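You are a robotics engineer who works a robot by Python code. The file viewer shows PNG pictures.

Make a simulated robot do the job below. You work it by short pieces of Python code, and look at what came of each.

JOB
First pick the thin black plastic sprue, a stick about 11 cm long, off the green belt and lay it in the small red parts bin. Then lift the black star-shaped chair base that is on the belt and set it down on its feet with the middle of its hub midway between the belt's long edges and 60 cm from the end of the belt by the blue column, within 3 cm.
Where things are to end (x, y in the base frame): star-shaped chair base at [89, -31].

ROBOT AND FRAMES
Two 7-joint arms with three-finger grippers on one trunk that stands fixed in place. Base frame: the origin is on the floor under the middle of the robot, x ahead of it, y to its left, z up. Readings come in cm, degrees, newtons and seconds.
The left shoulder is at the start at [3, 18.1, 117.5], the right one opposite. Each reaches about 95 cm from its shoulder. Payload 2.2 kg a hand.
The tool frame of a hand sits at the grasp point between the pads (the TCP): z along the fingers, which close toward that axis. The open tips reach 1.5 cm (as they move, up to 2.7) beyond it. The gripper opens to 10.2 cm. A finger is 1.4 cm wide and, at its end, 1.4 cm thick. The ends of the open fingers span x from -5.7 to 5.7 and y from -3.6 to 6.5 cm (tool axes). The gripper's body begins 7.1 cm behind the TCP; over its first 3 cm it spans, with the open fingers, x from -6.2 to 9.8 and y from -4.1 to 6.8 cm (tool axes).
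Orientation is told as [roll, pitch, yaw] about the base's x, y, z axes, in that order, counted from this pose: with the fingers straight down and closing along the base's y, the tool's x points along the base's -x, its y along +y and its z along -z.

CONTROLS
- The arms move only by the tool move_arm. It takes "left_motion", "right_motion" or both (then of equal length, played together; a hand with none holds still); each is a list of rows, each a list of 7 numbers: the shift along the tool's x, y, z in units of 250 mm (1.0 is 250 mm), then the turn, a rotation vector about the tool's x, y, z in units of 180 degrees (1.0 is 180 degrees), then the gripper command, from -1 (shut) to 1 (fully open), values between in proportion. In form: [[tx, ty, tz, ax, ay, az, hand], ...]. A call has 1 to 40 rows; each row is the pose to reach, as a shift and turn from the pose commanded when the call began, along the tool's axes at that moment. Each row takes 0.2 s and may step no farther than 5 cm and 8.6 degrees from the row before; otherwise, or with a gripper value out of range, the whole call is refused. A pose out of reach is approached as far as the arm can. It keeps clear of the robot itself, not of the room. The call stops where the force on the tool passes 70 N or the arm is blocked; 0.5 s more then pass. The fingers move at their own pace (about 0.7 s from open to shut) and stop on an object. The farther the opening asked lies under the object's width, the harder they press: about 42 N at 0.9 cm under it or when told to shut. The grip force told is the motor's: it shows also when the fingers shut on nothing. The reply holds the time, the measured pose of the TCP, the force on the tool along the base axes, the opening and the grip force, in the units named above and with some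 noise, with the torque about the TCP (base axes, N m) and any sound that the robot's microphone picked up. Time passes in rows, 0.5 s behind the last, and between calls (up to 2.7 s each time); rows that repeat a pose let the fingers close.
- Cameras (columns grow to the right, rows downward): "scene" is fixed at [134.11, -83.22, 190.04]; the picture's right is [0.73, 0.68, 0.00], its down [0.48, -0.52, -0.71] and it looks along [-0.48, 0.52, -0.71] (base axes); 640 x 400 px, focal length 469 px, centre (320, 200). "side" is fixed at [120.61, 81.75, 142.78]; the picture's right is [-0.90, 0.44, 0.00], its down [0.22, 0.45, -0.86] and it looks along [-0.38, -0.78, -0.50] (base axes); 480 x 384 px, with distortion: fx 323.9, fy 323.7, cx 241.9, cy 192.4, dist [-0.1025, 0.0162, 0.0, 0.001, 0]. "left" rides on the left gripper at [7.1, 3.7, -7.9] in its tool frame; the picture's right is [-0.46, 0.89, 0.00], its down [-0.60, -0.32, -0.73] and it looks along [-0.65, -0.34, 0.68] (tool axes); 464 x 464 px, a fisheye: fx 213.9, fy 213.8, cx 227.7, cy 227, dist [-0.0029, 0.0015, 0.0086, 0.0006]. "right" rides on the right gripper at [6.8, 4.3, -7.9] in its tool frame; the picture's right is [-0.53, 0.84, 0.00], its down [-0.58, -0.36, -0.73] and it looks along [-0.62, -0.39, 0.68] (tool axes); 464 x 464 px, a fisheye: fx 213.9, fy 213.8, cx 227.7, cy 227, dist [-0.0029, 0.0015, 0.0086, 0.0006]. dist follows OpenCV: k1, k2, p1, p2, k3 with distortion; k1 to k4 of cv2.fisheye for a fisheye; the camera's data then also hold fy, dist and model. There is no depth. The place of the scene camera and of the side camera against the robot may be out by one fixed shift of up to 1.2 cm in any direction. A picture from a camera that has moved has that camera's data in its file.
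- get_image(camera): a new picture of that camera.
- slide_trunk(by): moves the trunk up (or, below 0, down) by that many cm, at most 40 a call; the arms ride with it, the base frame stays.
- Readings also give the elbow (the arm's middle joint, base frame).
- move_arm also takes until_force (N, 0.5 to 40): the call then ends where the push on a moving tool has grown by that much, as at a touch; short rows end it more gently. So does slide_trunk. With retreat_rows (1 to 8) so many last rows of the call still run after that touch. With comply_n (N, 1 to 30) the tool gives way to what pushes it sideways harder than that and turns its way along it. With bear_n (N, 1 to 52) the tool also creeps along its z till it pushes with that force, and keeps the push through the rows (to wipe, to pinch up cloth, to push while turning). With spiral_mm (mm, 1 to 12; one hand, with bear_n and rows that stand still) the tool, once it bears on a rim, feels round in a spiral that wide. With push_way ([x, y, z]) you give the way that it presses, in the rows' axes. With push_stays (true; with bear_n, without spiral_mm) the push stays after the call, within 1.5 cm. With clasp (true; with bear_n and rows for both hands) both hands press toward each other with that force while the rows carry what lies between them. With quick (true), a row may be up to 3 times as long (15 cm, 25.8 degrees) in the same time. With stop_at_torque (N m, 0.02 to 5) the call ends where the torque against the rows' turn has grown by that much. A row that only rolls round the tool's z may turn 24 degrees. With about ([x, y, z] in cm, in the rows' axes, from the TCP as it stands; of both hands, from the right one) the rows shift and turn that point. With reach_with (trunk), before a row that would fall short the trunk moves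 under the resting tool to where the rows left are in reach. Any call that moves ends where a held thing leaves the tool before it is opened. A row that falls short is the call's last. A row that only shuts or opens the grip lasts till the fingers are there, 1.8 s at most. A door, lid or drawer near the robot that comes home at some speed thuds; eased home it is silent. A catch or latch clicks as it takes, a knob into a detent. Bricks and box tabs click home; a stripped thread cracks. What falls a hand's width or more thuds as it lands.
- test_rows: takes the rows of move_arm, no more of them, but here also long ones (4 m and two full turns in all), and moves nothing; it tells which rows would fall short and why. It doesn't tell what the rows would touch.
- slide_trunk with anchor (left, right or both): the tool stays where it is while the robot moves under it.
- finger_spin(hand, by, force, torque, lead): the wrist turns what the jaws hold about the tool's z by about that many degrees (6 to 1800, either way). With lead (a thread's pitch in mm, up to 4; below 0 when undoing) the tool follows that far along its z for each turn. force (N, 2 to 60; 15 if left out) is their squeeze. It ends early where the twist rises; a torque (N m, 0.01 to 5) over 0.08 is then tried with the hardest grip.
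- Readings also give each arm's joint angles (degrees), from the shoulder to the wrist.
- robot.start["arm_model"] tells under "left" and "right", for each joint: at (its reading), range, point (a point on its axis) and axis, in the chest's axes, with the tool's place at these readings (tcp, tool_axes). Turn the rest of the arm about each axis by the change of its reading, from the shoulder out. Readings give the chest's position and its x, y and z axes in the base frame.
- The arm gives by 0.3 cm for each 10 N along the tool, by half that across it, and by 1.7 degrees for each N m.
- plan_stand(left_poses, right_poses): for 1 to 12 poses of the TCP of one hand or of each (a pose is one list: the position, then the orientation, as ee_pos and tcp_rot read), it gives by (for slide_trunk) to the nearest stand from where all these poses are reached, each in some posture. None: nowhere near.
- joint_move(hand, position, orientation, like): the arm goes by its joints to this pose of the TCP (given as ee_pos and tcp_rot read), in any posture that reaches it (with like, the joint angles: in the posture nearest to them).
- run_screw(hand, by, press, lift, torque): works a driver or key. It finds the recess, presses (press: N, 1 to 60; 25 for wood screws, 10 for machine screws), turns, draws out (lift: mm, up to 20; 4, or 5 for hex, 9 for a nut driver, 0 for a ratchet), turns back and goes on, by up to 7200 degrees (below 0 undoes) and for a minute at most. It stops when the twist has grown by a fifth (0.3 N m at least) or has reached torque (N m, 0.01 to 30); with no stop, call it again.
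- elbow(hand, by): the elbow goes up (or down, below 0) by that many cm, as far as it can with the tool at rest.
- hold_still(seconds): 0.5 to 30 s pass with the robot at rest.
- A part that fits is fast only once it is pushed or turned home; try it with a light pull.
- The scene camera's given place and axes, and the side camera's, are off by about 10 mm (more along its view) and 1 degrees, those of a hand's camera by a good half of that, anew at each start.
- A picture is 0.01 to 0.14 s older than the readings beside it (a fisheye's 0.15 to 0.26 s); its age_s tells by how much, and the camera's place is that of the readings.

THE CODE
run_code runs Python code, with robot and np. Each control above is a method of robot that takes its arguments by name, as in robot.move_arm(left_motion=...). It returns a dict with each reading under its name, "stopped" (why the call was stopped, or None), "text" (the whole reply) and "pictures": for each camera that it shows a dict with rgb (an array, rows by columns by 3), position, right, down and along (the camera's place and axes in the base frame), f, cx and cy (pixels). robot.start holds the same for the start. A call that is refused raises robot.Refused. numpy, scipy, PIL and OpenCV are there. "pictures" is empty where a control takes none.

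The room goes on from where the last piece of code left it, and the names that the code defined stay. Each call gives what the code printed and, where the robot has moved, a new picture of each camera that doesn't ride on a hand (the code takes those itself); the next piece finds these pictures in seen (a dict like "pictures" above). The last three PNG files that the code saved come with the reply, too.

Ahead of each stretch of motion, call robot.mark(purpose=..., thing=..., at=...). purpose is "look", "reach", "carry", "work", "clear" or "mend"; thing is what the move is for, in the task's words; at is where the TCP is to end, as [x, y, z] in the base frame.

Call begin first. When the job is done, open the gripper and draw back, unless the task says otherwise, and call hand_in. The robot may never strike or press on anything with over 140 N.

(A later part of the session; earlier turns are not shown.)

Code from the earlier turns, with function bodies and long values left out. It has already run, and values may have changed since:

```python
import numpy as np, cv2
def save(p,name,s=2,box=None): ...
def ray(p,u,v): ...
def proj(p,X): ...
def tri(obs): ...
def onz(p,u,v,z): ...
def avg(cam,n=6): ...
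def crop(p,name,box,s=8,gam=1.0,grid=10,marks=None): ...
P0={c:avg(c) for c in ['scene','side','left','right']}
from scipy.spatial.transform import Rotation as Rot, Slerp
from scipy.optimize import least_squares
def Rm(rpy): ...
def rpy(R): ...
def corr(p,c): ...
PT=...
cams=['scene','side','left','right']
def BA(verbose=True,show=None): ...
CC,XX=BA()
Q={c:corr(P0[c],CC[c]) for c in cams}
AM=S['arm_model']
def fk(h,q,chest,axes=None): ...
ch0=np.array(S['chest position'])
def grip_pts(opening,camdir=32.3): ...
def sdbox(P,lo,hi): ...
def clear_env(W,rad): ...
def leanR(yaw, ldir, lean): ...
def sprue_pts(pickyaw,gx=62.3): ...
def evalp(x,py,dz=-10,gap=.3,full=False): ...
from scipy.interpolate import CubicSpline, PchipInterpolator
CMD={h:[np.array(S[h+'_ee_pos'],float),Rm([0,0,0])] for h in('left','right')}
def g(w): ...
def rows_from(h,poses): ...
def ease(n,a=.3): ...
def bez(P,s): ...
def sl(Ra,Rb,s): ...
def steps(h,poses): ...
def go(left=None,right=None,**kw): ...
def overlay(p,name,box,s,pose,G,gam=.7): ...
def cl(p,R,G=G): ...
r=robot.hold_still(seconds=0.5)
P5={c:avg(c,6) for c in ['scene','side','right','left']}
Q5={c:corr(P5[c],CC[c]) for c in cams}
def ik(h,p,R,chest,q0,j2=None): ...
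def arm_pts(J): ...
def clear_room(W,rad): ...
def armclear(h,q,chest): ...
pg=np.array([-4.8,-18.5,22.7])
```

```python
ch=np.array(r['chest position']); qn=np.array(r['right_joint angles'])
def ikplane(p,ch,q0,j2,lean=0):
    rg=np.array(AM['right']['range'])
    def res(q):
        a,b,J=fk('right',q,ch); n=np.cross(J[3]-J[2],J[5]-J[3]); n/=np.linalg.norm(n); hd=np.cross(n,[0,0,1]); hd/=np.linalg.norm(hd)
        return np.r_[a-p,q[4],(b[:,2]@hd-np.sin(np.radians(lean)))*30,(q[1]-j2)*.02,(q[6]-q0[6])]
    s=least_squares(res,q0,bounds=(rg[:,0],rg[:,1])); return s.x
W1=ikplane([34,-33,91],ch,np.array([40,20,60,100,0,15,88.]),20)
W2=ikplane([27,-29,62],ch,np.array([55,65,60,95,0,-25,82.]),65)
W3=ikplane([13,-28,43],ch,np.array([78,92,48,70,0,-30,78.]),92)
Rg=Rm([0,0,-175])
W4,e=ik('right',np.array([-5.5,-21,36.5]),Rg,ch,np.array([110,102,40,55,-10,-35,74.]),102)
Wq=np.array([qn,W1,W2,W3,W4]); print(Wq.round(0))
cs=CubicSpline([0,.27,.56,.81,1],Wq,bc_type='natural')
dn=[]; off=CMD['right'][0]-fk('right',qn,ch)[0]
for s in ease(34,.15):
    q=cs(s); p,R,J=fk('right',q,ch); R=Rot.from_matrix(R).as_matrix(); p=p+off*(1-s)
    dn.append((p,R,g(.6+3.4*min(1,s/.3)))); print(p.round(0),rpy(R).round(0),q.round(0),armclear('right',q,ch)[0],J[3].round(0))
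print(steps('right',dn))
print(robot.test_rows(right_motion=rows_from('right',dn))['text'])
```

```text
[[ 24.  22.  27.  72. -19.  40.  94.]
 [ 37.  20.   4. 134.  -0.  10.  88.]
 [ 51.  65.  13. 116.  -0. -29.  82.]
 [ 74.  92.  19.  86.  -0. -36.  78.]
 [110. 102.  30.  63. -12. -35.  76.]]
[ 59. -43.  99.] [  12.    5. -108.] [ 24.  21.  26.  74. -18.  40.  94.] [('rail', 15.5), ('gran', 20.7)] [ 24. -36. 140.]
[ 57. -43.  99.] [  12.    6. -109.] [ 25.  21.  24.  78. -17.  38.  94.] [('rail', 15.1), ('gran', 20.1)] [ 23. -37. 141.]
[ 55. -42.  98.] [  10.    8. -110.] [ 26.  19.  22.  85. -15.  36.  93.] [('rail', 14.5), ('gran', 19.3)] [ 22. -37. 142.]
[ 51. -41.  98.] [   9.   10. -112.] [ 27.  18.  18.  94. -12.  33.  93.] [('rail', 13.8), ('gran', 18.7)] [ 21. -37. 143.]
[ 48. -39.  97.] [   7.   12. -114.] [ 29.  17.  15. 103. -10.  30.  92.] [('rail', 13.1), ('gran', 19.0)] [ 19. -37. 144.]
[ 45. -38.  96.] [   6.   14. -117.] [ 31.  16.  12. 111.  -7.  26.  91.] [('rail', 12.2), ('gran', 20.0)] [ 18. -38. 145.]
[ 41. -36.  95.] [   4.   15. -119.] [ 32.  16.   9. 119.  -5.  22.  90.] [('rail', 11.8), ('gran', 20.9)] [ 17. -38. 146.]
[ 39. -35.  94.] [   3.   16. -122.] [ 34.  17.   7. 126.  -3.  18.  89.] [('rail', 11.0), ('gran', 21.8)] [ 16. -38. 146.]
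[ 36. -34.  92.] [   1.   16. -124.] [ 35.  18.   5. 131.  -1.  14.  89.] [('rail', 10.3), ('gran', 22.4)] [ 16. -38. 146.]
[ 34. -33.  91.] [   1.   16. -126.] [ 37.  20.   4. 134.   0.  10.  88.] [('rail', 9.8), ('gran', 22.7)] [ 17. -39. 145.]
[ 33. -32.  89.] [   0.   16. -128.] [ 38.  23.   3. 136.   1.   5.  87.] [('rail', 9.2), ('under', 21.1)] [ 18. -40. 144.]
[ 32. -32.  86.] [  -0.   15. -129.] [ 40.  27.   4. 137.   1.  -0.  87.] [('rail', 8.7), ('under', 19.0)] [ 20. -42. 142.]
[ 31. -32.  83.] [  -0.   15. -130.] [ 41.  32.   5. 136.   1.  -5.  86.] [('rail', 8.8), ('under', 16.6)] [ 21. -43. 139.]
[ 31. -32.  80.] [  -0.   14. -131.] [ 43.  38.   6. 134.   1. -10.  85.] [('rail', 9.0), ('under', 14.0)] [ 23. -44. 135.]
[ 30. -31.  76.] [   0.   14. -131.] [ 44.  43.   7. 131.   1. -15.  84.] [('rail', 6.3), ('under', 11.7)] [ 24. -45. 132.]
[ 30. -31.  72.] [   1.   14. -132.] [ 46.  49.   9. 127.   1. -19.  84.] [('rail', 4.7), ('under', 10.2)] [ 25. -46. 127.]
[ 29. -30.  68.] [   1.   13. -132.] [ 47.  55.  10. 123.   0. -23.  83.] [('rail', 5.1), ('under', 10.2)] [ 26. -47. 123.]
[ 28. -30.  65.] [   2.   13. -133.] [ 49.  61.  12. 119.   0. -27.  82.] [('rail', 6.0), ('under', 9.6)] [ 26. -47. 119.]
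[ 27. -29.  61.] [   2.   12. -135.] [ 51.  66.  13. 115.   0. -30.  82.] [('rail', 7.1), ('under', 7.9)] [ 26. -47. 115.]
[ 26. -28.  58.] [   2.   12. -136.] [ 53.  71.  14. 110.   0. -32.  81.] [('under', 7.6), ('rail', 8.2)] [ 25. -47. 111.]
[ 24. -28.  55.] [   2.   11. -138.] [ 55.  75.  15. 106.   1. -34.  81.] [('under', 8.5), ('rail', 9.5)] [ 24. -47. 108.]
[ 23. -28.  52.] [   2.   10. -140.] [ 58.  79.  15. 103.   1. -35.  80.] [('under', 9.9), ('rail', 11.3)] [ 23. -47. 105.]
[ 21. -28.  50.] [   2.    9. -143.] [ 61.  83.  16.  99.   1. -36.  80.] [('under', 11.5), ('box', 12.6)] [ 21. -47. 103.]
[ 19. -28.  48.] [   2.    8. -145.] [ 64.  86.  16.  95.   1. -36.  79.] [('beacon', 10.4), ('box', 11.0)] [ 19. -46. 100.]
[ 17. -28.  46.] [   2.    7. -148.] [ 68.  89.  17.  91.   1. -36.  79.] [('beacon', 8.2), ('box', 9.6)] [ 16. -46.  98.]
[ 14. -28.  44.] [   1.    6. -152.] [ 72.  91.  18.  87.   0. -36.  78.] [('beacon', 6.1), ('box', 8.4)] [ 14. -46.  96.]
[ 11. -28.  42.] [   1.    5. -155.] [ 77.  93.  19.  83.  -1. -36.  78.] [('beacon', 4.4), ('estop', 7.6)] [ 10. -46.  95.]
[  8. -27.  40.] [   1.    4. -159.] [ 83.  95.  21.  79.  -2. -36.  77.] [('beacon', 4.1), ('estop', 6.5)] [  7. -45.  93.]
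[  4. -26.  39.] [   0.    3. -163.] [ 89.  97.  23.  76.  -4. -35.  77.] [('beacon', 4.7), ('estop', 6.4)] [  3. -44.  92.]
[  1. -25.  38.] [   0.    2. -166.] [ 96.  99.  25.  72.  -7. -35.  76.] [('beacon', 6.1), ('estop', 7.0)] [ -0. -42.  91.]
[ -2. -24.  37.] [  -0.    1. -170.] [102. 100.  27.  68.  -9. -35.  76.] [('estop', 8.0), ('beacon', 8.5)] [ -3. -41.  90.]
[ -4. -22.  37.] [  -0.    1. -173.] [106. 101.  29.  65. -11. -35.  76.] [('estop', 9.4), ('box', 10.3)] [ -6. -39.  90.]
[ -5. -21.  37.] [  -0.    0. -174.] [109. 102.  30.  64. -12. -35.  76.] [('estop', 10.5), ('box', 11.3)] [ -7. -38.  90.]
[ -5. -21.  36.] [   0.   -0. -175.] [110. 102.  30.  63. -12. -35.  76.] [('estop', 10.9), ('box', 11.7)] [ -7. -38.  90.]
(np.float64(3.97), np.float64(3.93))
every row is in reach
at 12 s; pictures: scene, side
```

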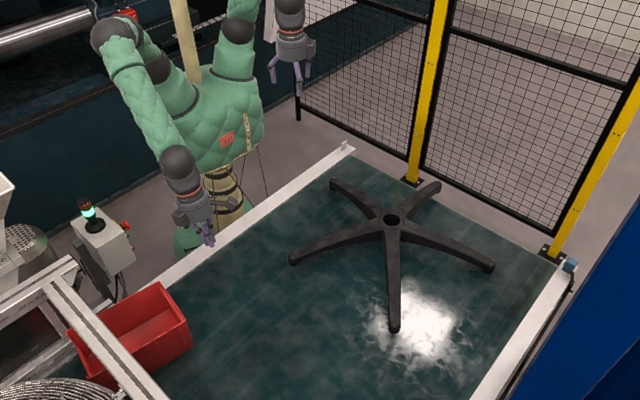

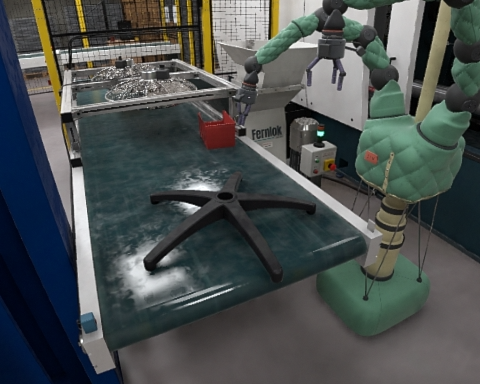

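```python
W1=ikplane([33.5,-32,91],ch,np.array([40,20,10,130,0,15,88.]),15)
W2=ikplane([26,-28,60],ch,np.array([55,65,30,95,0,-25,82.]),62)
W3=ikplane([17,-26.5,39],ch,np.array([70,92,38,70,0,-30,78.]),92)
W4,e=ik('right',np.array([-5.5,-21,35]),Rg,ch,np.array([110,102,40,55,-10,-35,74.]),102)
Wq=np.array([qn,W1,W2,W3,W4]); print(Wq.round(0))
cs=CubicSpline([0,.27,.56,.79,1],Wq,bc_type='natural')
dn=[];dq=[]
for s in ease(34,.15):
    q=cs(s); p,R,J=fk('right',q,ch); R=Rot.from_matrix(R).as_matrix(); p=p+off*(1-s)
    dn.append((p,R,g(.6+3.4*min(1,s/.3)))); dq.append(q)
for i in range(10,34):
    p,R,_=dn[i]; o=[]
    for d in(-20,0,15):
        q,e=ik('right',p,R,ch,dq[i],dq[i][1]+d); o.append((armclear('right',q,ch)[0][0],int(q[1])))
    print(i,p.round(0),o)
print(steps('right',dn))
print(robot.test_rows(right_motion=rows_from('right',dn))['text'])
```

```text
[[ 24.  22.  27.  72. -19.  40.  94.]
 [ 36.  15.  12. 131.   0.   9.  88.]
 [ 52.  62.  25. 106.  -0. -30.  82.]
 [ 68.  92.  33.  64.  -0. -28.  78.]
 [110. 102.  36.  53. -13. -31.  77.]]
10 [ 32. -32.  88.] [(('rail', 9.3), -1), (('rail', 9.3), 18), (('rail', 9.3), 33)]
11 [ 31. -31.  86.] [(('rail', 9.2), 2), (('rail', 9.2), 22), (('rail', 9.2), 37)]
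12 [ 30. -31.  83.] [(('rail', 9.6), 9), (('rail', 9.6), 26), (('rail', 9.6), 41)]
13 [ 30. -31.  79.] [(('rail', 9.0), 12), (('rail', 9.0), 32), (('rail', 9.0), 47)]
14 [ 29. -30.  75.] [(('rail', 6.6), 18), (('rail', 6.6), 38), (('rail', 6.6), 53)]
15 [ 28. -30.  71.] [(('rail', 5.6), 24), (('rail', 5.6), 44), (('rail', 5.6), 59)]
16 [ 28. -29.  67.] [(('rail', 6.3), 31), (('rail', 6.3), 51), (('rail', 6.3), 66)]
17 [ 27. -29.  63.] [(('rail', 7.0), 37), (('rail', 7.0), 57), (('rail', 7.0), 72)]
18 [ 26. -28.  59.] [(('under', 7.4), 43), (('under', 7.4), 63), (('under', 7.4), 78)]
19 [ 25. -27.  55.] [(('under', 7.5), 48), (('under', 7.5), 68), (('under', 7.5), 83)]
20 [ 24. -27.  52.] [(('under', 8.2), 54), (('under', 8.2), 73), (('under', 8.2), 88)]
21 [ 24. -26.  48.] [(('under', 9.0), 58), (('under', 9.0), 78), (('under', 9.0), 93)]
22 [ 22. -26.  45.] [(('under', 10.0), 63), (('under', 10.0), 82), (('under', 10.0), 97)]
23 [ 21. -26.  43.] [(('under', 11.4), 69), (('under', 11.4), 86), (('box', 10.7), 101)]
24 [ 19. -26.  40.] [(('under', 13.2), 76), (('box', 10.2), 89), (('box', 9.1), 104)]
25 [ 16. -27.  38.] [(('estop', 11.7), 81), (('box', 9.1), 92), (('box', 7.6), 107)]
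26 [ 13. -27.  37.] [(('estop', 10.2), 84), (('beacon', 8.0), 94), (('beacon', 5.9), 109)]
27 [ 10. -26.  36.] [(('estop', 9.4), 87), (('estop', 6.7), 96), (('beacon', 4.8), 111)]
28 [  6. -26.  35.] [(('estop', 9.5), 89), (('estop', 6.5), 98), (('beacon', 4.9), 113)]
29 [  2. -25.  35.] [(('estop', 10.3), 91), (('estop', 7.1), 99), (('estop', 5.6), 114)]
30 [ -1. -23.  35.] [(('estop', 11.3), 92), (('estop', 8.1), 100), (('estop', 6.6), 115)]
31 [ -4. -22.  35.] [(('estop', 12.6), 93), (('estop', 9.5), 101), (('estop', 8.0), 116)]
32 [ -5. -21.  35.] [(('estop', 13.5), 94), (('estop', 10.7), 101), (('estop', 9.3), 116)]
33 [ -5. -21.  35.] [(('estop', 13.9), 94), (('estop', 11.1), 101), (('estop', 9.7), 116)]
(np.float64(4.31), np.float64(4.68))
every row is in reach
at 12 s; pictures: scene, side
```

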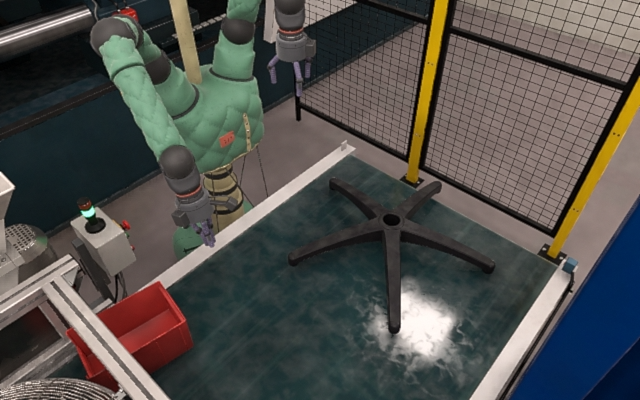

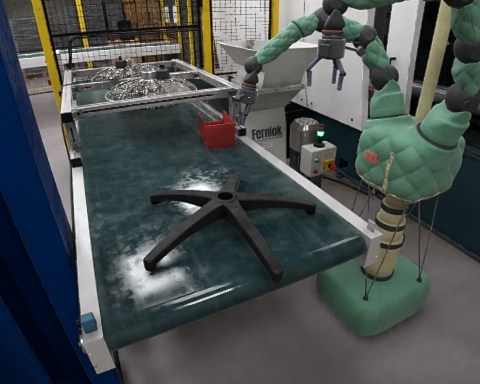

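```python
def pathq(sa,sb,n,a=.2,gr=None):
    out=[]
    for s in sa+(sb-sa)*ease(n,a):
        p,R,J=fk('right',cs(s),ch); out.append((p+off*(1-s),Rot.from_matrix(R).as_matrix(),g(.6+3.4*min(1,s/.3)) if gr is None else gr))
    return out
d1=pathq(0,.76,26,.15); print(steps('right',d1))
robot.mark(purpose='mend',thing='black plastic sprue',at=[-4.8,-18.5,22.7])
r=go(right=d1)
print(armclear('right',r['right_joint angles'],np.array(r['chest position'])))
P6={c:avg(c,4) for c in ['right']}; q6=corr(P6['right'],CC['right'])
crop(q6,'a.png',(0,0,464,464),2.6,0.7,20,marks=[[-6.5,-22.1,20.5],[-1.8,-12,20.5]])
```

```text
(np.float64(4.28), np.float64(3.23))
clock: 18.4
left_ee_pos: [49.47, -0.75, 122.31]
left_tcp_rot: [0.0, 0.1, -0.1]
left_wrist_force: [-0.2, 0.7, -0.3]
left_ft_torque: [0.01, 0.02, -0.02]
left_width: 10.0
left_finger_force: 0.0
left_joint angles: [-30.4, 25.2, 5.4, 84.9, -17.8, 75.7, 36.5]
left_elbow: [20.68, 19.21, 150.41]
right_ee_pos: [19.32, -26.51, 40.81]
right_tcp_rot: [1.8, 8.1, -144.6]
right_wrist_force: [-0.1, 0.6, -0.9]
right_ft_torque: [0.0, 0.03, -0.01]
right_width: 3.87
right_finger_force: 0.0
right_joint angles: [64.5, 82.0, 50.0, 53.3, 0.1, -24.0, 78.7]
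right_elbow: [15.81, -38.97, 96.19]
right joints allow a turn about the tool's z of: [90.0, -250.0]
trunk travel left (down, up): [-25.9, 28.1]
chest position: [0.36, -0.16, 117.49]
chest axes: [[1.0, 0.0, -0.0023], [0.0, 1.0, 0.0012], [0.0023, -0.0012, 1.0]]
stopped: None
([('box', 11.4), ('btn', 12.0)], array([[  3.044596  , -12.37928   , 101.885766  ],
       [  3.04531522, -18.12322851, 117.62716357],
       [ 11.02472126, -34.72998788, 114.33459752],
       [ 15.91201548, -39.10549001,  96.39456771],
       [ 17.10293469, -37.55941148,  84.87291161],
       [ 16.17860382, -27.69388849,  63.55590445],
       [ 17.14286026, -27.32400998,  56.6324076 ]]))
at 18 s; pictures: scene, side, a.png
```

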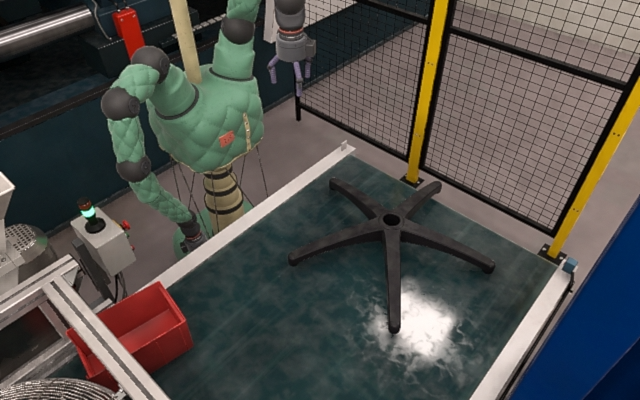

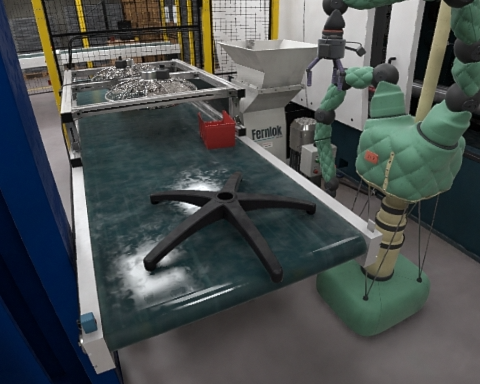

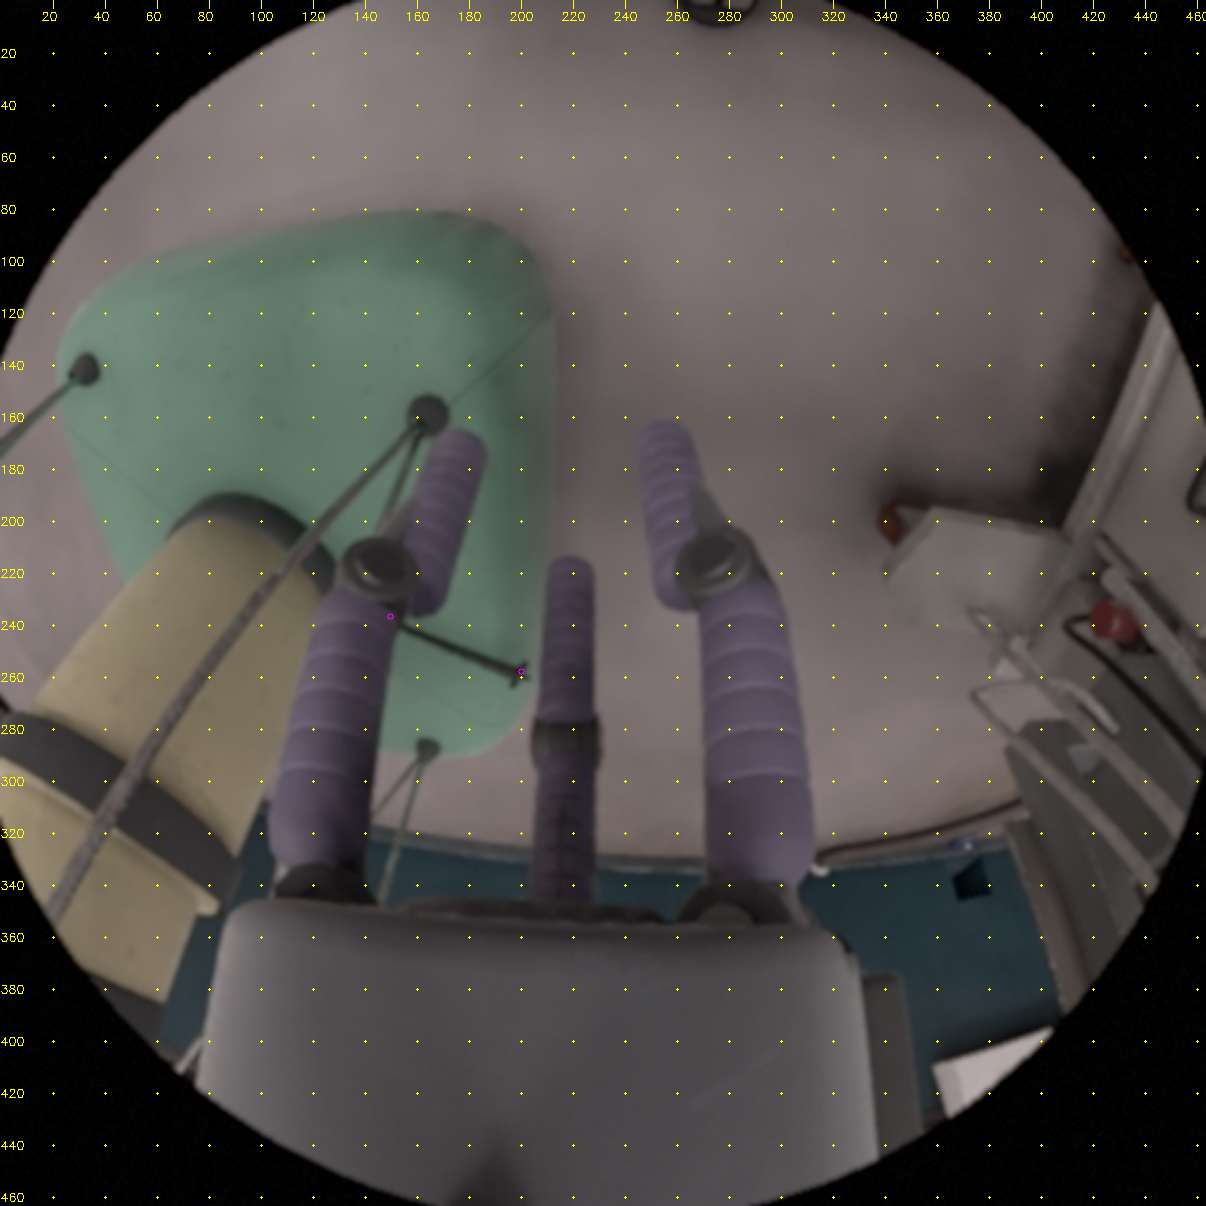

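```python
d2=pathq(.76,1,11,.3); print(steps('right',d2))
t=robot.test_rows(right_motion=rows_from('right',d2))['text']; print(t)
if t.startswith('every'):
    r=go(right=d2)
    print(armclear('right',r['right_joint angles'],np.array(r['chest position'])))
    P7={c:avg(c,4) for c in ['right']}; q7=corr(P7['right'],CC['right'])
    crop(q7,'a.png',(0,0,464,464),2.6,0.7,20,marks=[[-6.5,-22.1,20.5],[-1.8,-12,20.5]])
    crop(q6,'b.png',(130,215,220,285),12,0.7,10)
```

```text
(np.float64(3.4), np.float64(4.18))
every row is in reach
clock: 21.2
left_ee_pos: [49.48, -0.76, 122.3]
left_tcp_rot: [0.0, 0.1, -0.1]
left_wrist_force: [-0.1, -0.3, 0.1]
left_ft_torque: [0.0, -0.03, 0.0]
left_width: 10.0
left_finger_force: 0.1
left_joint angles: [-30.3, 25.4, 5.4, 84.6, -17.8, 75.7, 36.4]
left_elbow: [21.19, 18.74, 150.43]
right_ee_pos: [-5.72, -21.5, 34.94]
right_tcp_rot: [-0.1, 0.0, -174.6]
right_wrist_force: [0.8, 0.2, -0.9]
right_ft_torque: [-0.01, 0.01, -0.01]
right_width: 3.87
right_finger_force: 0.0
right_joint angles: [110.4, 98.3, 45.9, 44.2, -14.8, -28.1, 78.6]
right_elbow: [-6.25, -34.57, 90.22]
right joints allow a turn about the tool's z of: [90.0, -260.0]
trunk travel left (down, up): [-25.9, 28.1]
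chest position: [0.13, -0.06, 117.47]
chest axes: [[1.0, 0.0, -0.0014], [0.0, 1.0, 0.001], [0.0014, -0.001, 1.0]]
stopped: None
([('estop', 11.8), ('box', 13.4)], array([[  2.814596  , -12.27928   , 101.865766  ],
       [  2.81550071, -18.02644582, 117.60598921],
       [ -3.63892852, -33.40360408, 109.11019162],
       [ -6.38420086, -34.35537925,  90.23075989],
       [ -7.13324281, -32.30771911,  78.75019989],
       [ -5.92702235, -21.31504382,  58.00644319],
       [ -5.91938003, -21.31856053,  51.0063463 ]]))
at 21 s; pictures: scene, side, a.png, b.png
```

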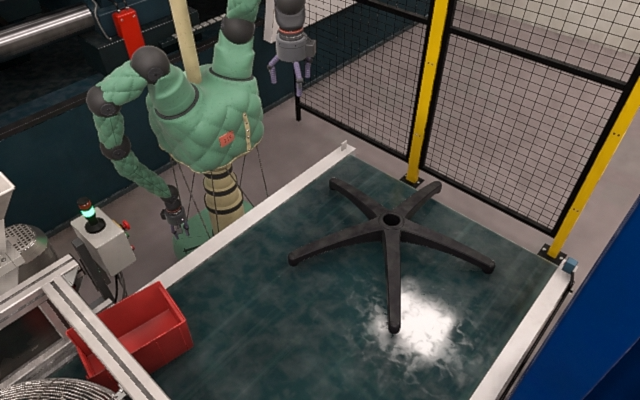

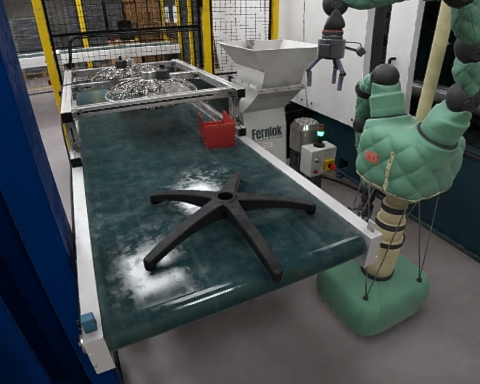

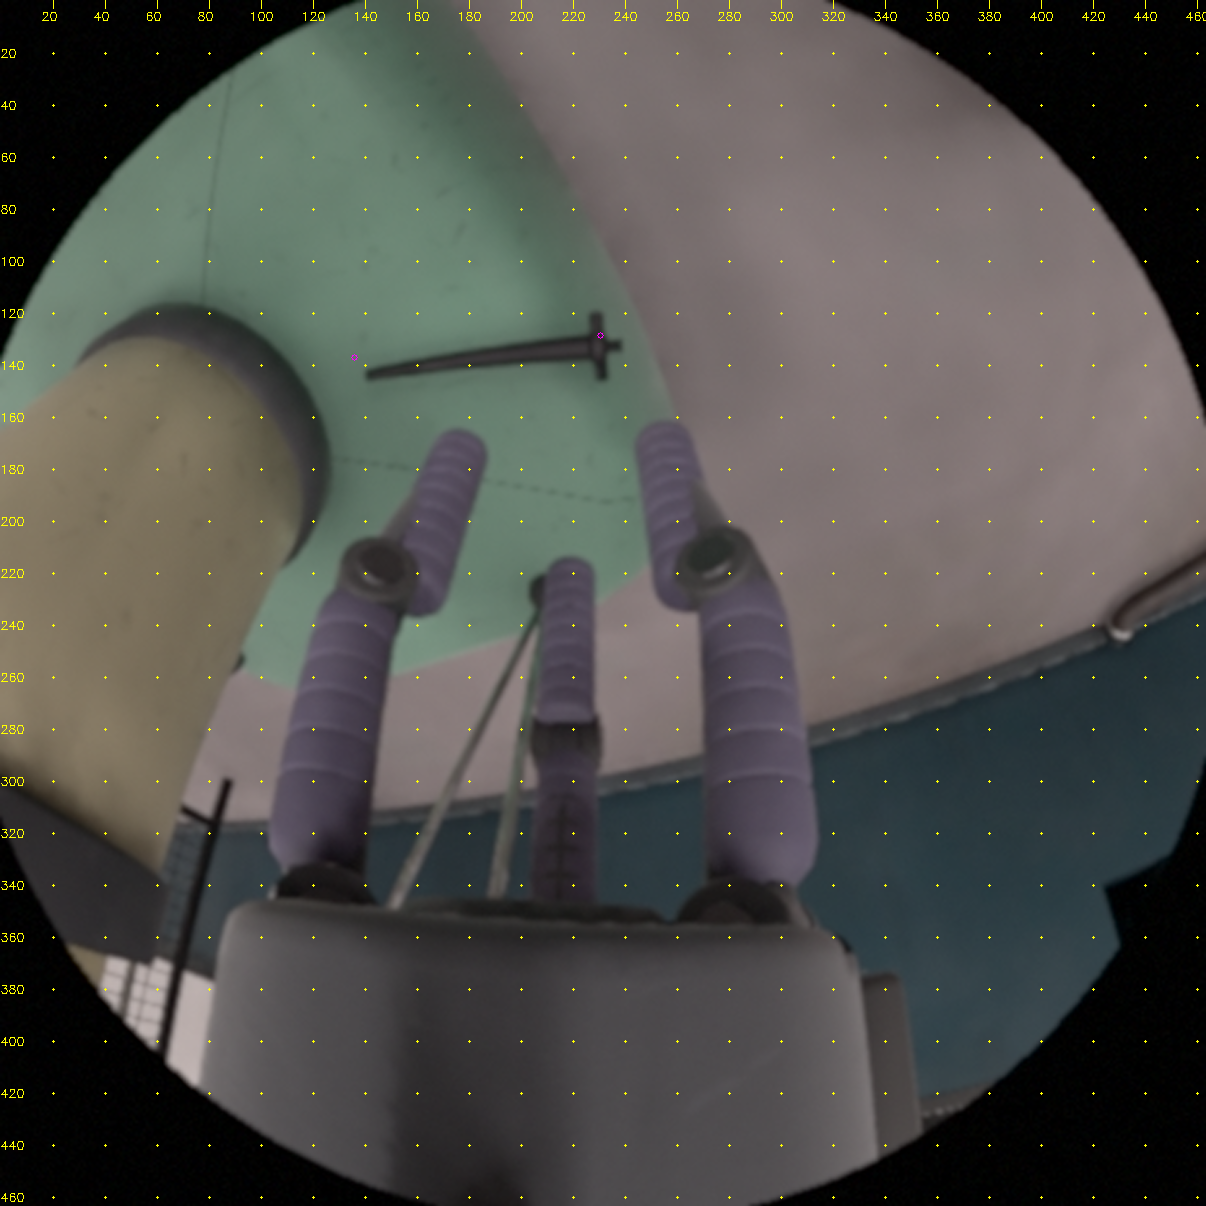

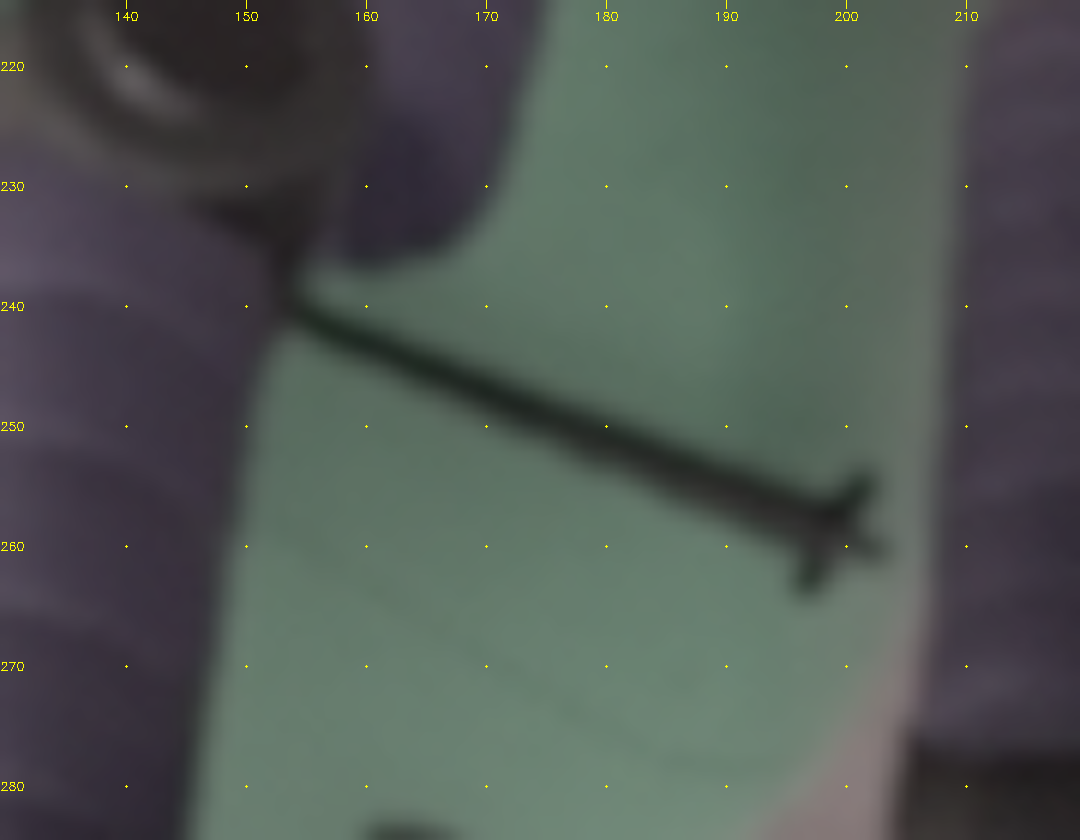

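```python
hd,e=tri([(q6,199,258.8),(q7,229.7,132.7),(Q5['scene'],184.7,250.3)]); print(hd,e, tri([(q6,199,258.8),(q7,229.7,132.7)]))
print(tri([(q6,201.7,254),(q7,228.5,120)]),tri([(q6,196.5,263.7),(q7,231,145.5)]))
for z in(19.5,20,20.3,20.6,21):
    t=onz(q7,140.3,143.8,z); print(z,t.round(2),np.linalg.norm(t-hd).round(2),proj(q6,t).round(1),proj(q6,t*.8+hd*.2).round(1),np.degrees(np.arctan2(*(t-hd)[1::-1])))
for z in(30,26,24,23,22.8,22.7,22.6,22.4):
    print(z,robot.test_rows(right_motion=rows_from('right',[(np.array([-5.2,-19,z]),Rg,g(4))]))['text'])
crop(q7,'a.png',(125,100,305,290),7,0.55,10)
```

```text
[ -6.97001368 -21.84116188  20.37992647] [0.03, 0.08, 0.06] (array([ -6.93393468, -21.82285746,  20.44018639]), [0.05, 0.05])
(array([ -5.53479662, -22.39123363,  20.31215717]), [0.07, 0.07]) (array([ -8.38638847, -21.26178966,  20.60952479]), [0.04, 0.04])
19.5 [ -3.01 -11.29  19.5 ] 11.3 [149.2 237.6] [159.  241.9] 69.4473762759302
20 [ -2.92 -11.59  20.  ] 11.03 [149.7 239.1] [159.5 243.1] 68.4567341194438
20.3 [ -2.87 -11.77  20.3 ] 10.87 [150.  239.9] [159.8 243.8] 67.84066292645133
20.6 [ -2.81 -11.95  20.6 ] 10.73 [150.4 240.8] [160.1 244.5] 67.20767991137963
21 [ -2.74 -12.19  21.  ] 10.55 [150.8 242. ] [160.5 245.5] 66.33645145790584
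30 every row is in reach
26 right hand would fall short: row 1 (row 1: joint 2 at its end (1 is at the shoulder); short by 2.1 cm and 0.0 degrees; the last pose is in reach with the trunk moved by -5.0 cm; with reach_with the robot looks for a place from which the rows are in reach)
24 right hand would fall short: row 1 (row 1: joint 2 at its end (1 is at the shoulder); short by 4.1 cm and 0.0 degrees; the last pose is in reach with the trunk moved by -5.0 cm; with reach_with the robot looks for a place from which the rows are in reach)
23 right hand would fall short: row 1 (row 1: joint 2 at its end (1 is at the shoulder); short by 5.0 cm and 0.0 degrees; the last pose is in reach with the trunk moved by -10.0 cm; with reach_with the robot looks for a place from which the rows are in reach)
22.8 right hand would fall short: row 1 (row 1: joint 2 at its end (1 is at the shoulder); short by 5.2 cm and 0.0 degrees; no clear posture reaches the last pose from here; with reach_with the robot looks for a place from which the rows are in reach)
22.7 right hand would fall short: row 1 (row 1: joint 2 at its end (1 is at the shoulder); short by 5.3 cm and 0.0 degrees; no clear posture reaches the last pose from here; with reach_with the robot looks for a place from which the rows are in reach)
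22.6 right hand would fall short: row 1 (row 1: joint 2 at its end (1 is at the shoulder); short by 5.4 cm and 0.0 degrees; no clear posture reaches the last pose from here; with reach_with the robot looks for a place from which the rows are in reach)
22.4 right hand would fall short: row 1 (row 1: joint 2 at its end (1 is at the shoulder); short by 5.6 cm and 0.0 degrees; no clear posture reaches the last pose from here; with reach_with the robot looks for a place from which the rows are in reach)
at 21 s; pictures: scene, side, a.png
```

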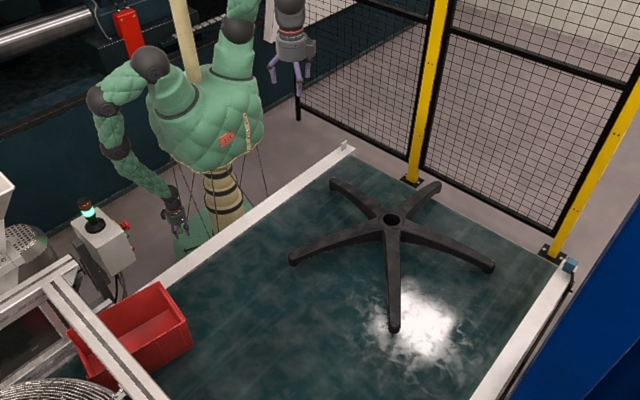

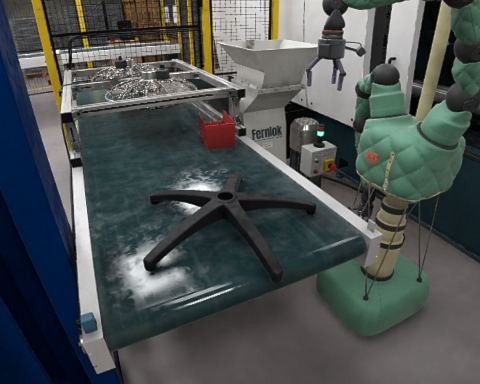

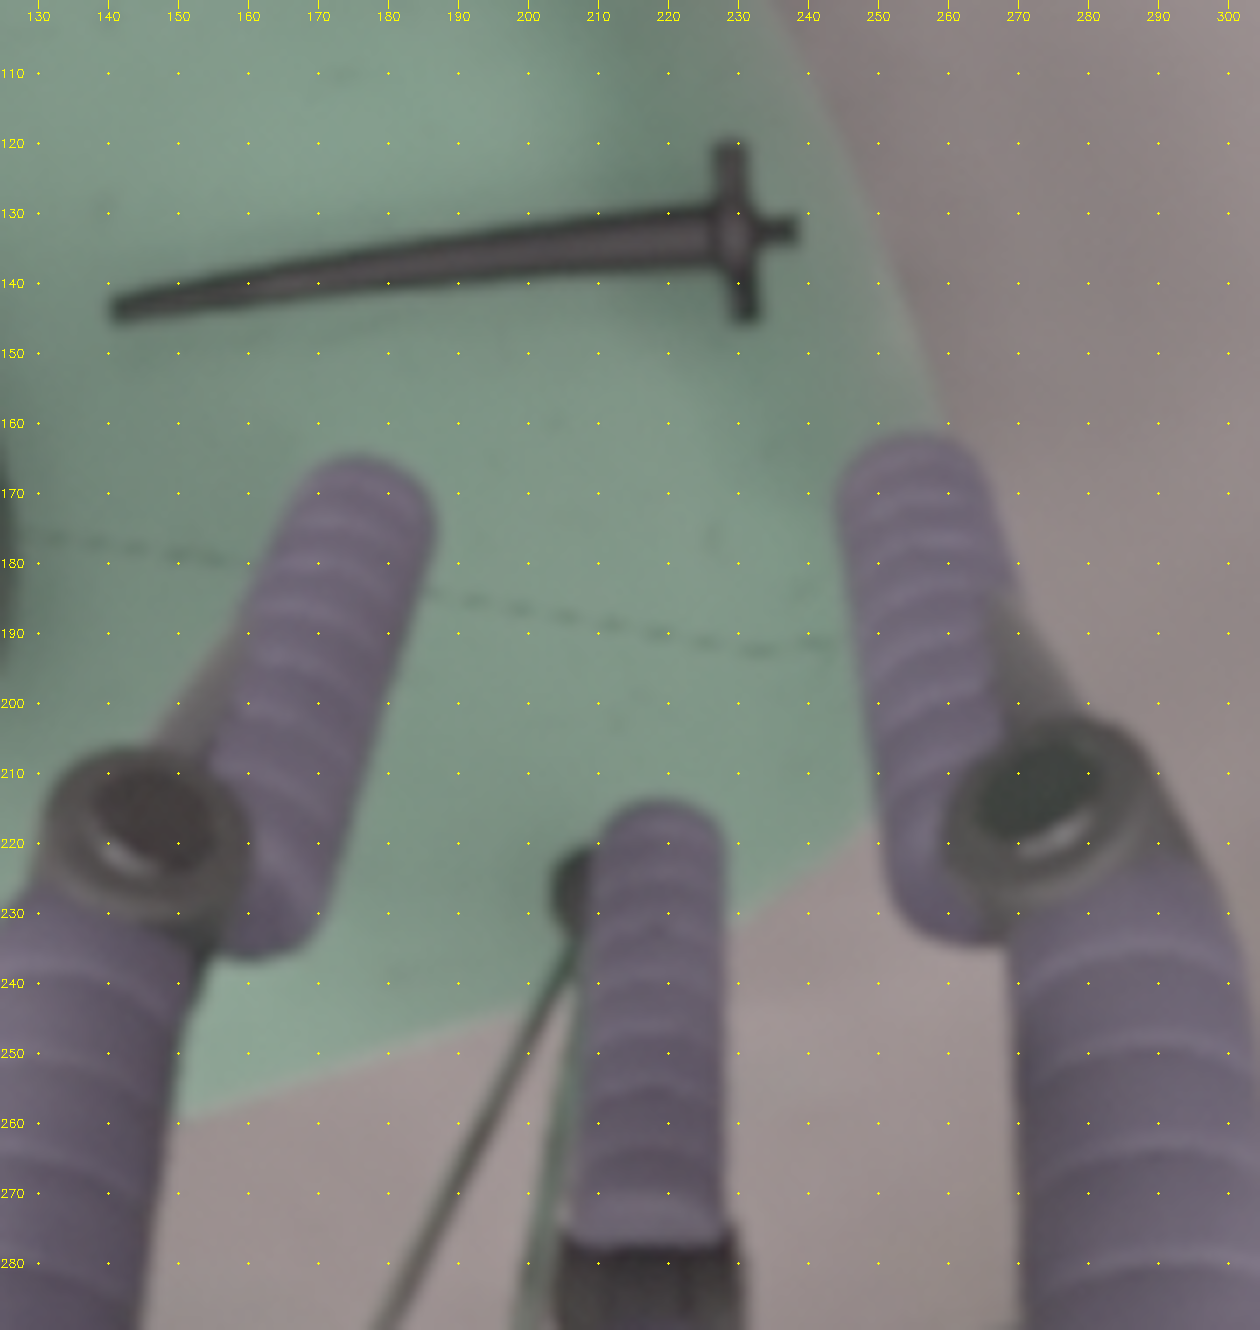

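```python
import time
def okpose(p,R): return robot.plan_stand(right_poses=[[*map(float,p),*map(float,rpy(R))]])['by'] is not None
def zmin(xy,R,lo=21.5,hi=26.5,n=8):
    if not okpose([*xy,hi],R): return None
    for i in range(n):
        m=(lo+hi)/2
        if okpose([*xy,m],R): hi=m
        else: lo=m
    return round((lo+hi)/2,3)
t0=time.time()
# fingers at yaw -180 stand at 270,150,30 deg
for ld,le in[(90,0),(90,10),(90,20),(90,35),(90,50),(120,20),(120,35),(150,20),(150,35)]:
    print(ld,le,zmin([0,-18],leanR(-180,ld,le)),round(time.time()-t0))
    if time.time()-t0>100: break
```

```text
90 0 22.936 1
90 10 23.502 1
90 20 23.951 2
90 35 24.42 2
90 50 24.596 3
120 20 23.814 4
120 35 24.205 4
150 20 23.482 5
150 35 23.619 5
at 21 s; pictures: scene, side
```

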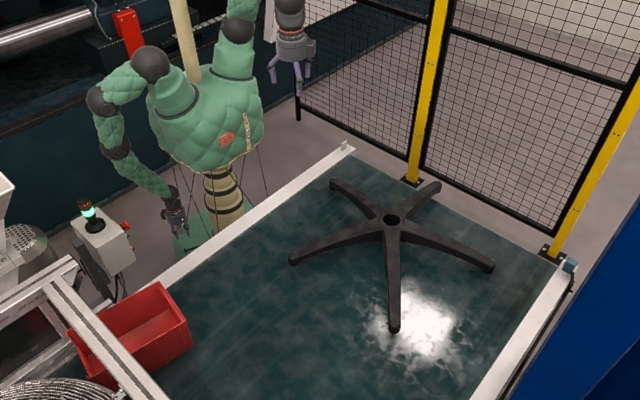

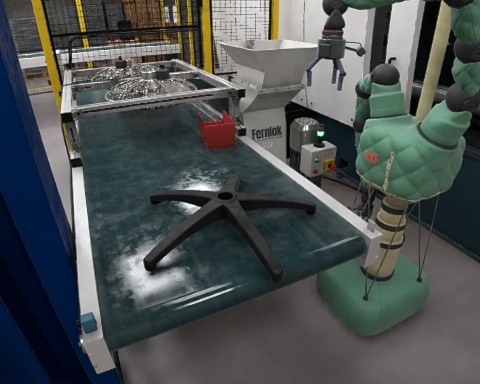

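```python
def shift(a,b,box):
    x0,y0,x1,y1=box; A=a['rgb'][y0:y1,x0:x1].mean(2).astype(np.float32); B=b['rgb'][y0:y1,x0:x1].mean(2).astype(np.float32)
    w=np.eye(2,3,dtype=np.float32); cv2.findTransformECC(A,B,w,cv2.MOTION_TRANSLATION); return w[:,2].round(2)
for k in ['hub','A','B','C','D','E','r1']:
    print(k,[shift(P0[c],P5[c],(int(PT[k][c][0])-(3 if k=='A' else 9),int(PT[k][c][1])-9,int(PT[k][c][0])+10,int(PT[k][c][1])+12)) for c in('scene','side')])
d=dict(P0['scene']); d['rgb']=np.clip(128+4*(P5['scene']['rgb']-P0['scene']['rgb']),0,255); crop(d,'a.png',(240,160,510,345),4,1,0)
d=dict(P0['side']); d['rgb']=np.clip(128+4*(P5['side']['rgb']-P0['side']['rgb']),0,255); crop(d,'b.png',(130,155,330,295),5,1,0)
```

```text
hub [array([ 0.01, -0.02], dtype=float32), array([ 0.02, -0.01], dtype=float32)]
A [array([0.01, 0.01], dtype=float32), array([-2.41,  5.81], dtype=float32)]
B [array([ 0.04, -0.01], dtype=float32), array([0.01, 0.05], dtype=float32)]
C [array([ 0., -0.], dtype=float32), array([ 0.02, -0.02], dtype=float32)]
D [array([ 0.  , -0.01], dtype=float32), array([-0.,  0.], dtype=float32)]
E [array([-0.01,  0.01], dtype=float32), array([0.  , 0.01], dtype=float32)]
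r1 [array([ 0.  , -0.01], dtype=float32), array([0.02, 0.03], dtype=float32)]
at 21 s; pictures: a.png, b.png
```

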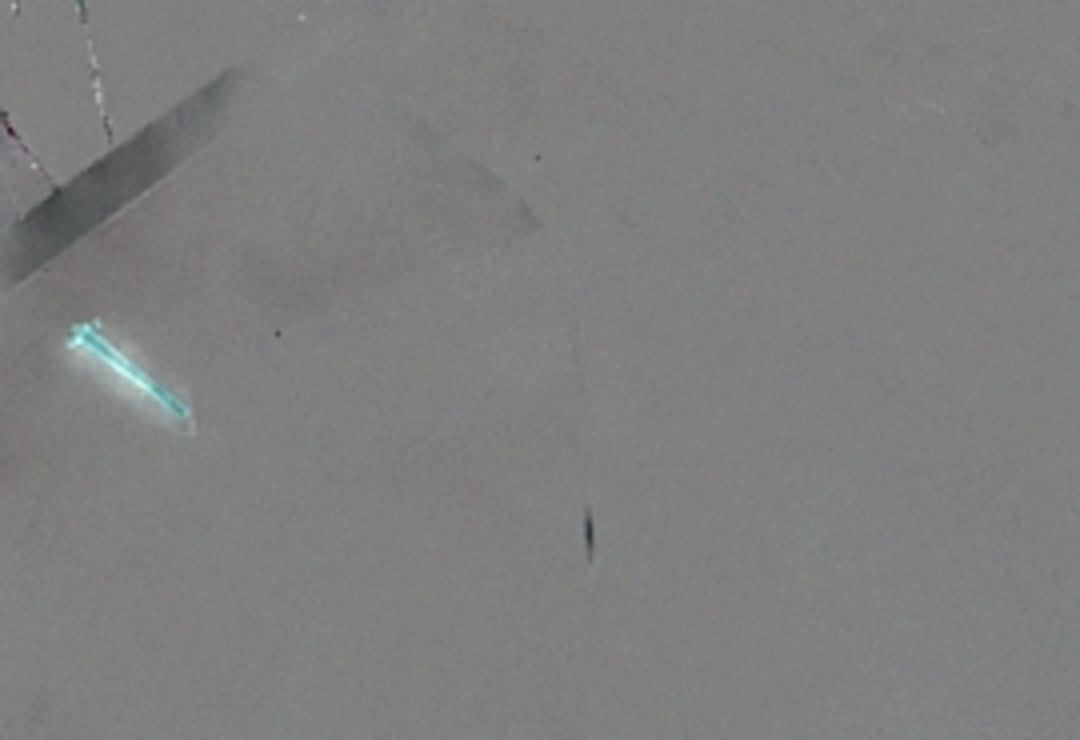

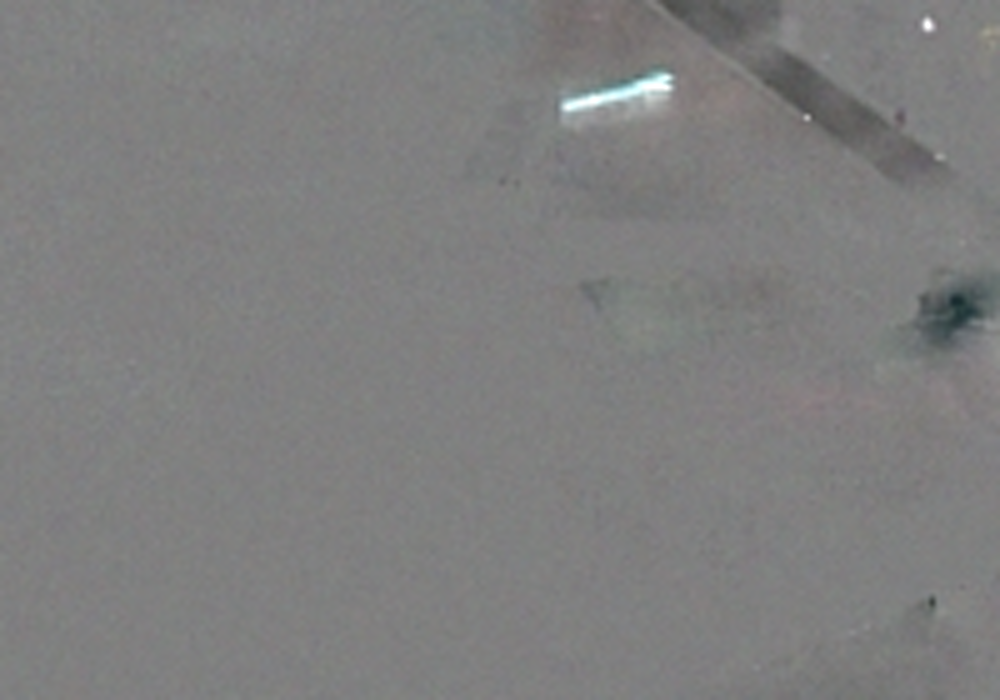

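```python
print(armclear('right',r['right_joint angles'],np.array(r['chest position'])+[0,0,-8.5])[0])
robot.mark(purpose='mend',thing='black plastic sprue',at=[-4.95,-17.8,22.7])
r=robot.slide_trunk(by=-8.5); print(r['text'])
for h in CMD: CMD[h][0]=CMD[h][0]+[0,0,-8.5]
print(CMD['right'][0])
q8=corr(avg('right',6),CC['right'])
crop(q8,'a.png',(60,110,300,300),5,0.55,10,marks=[hd,[-2.88,-11.75,20.3]])
for z in(24,23,22.9,22.8,22.7,22.6,22.4):
    print(z,robot.test_rows(right_motion=rows_from('right',[(np.array([-4.95,-17.8,z]),Rm([0,0,-172]),g(4))]))['text'])
```

```text
[('estop', 8.2), ('box', 11.3)]
clock: 23.0
left_ee_pos: [49.51, -0.64, 113.89]
left_tcp_rot: [-0.1, 0.1, -0.1]
left_wrist_force: [-0.2, -0.4, 0.4]
left_ft_torque: [-0.03, 0.03, 0.02]
left_width: 10.0
left_finger_force: 0.0
left_joint angles: [-30.3, 24.2, 7.7, 83.2, -17.8, 75.9, 36.3]
left_elbow: [20.89, 19.03, 141.86]
right_ee_pos: [-5.68, -21.38, 26.54]
right_tcp_rot: [-0.2, 0.0, -174.8]
right_wrist_force: [0.3, -0.4, -0.2]
right_ft_torque: [-0.03, 0.02, -0.02]
right_width: 3.87
right_finger_force: 0.0
right_joint angles: [110.4, 98.6, 45.1, 45.1, -14.5, -28.3, 78.3]
right_elbow: [-6.11, -34.68, 81.91]
trunk travel left (down, up): [-17.4, 36.6]
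chest position: [0.05, -0.18, 109.03]
chest axes: [[1.0, 0.0, -0.0013], [0.0, 1.0, 0.001], [0.0013, -0.001, 1.0]]
[ -5.49999838 -20.99999826  26.50000318]
24 every row is in reach
23 every row is in reach
22.9 every row is in reach
22.8 right hand would fall short: row 1 (row 1: the arm would meet the robot's body; short by 0.3 cm and 0.0 degrees; no clear posture reaches the last pose from here; with reach_with the robot looks for a place from which the rows are in reach)
22.7 right hand would fall short: row 1 (row 1: the arm would meet the robot's body; short by 0.3 cm and 0.0 degrees; no clear posture reaches the last pose from here; with reach_with the robot looks for a place from which the rows are in reach)
22.6 right hand would fall short: row 1 (row 1: the arm would meet the robot's body; short by 0.5 cm and 0.0 degrees; no clear posture reaches the last pose from here; with reach_with the robot looks for a place from which the rows are in reach)
22.4 right hand would fall short: row 1 (row 1: the arm would meet the robot's body; short by 0.8 cm and 0.0 degrees; no clear posture reaches the last pose from here; with reach_with the robot looks for a place from which the rows are in reach)
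at 23 s; pictures: scene, side, a.png
```

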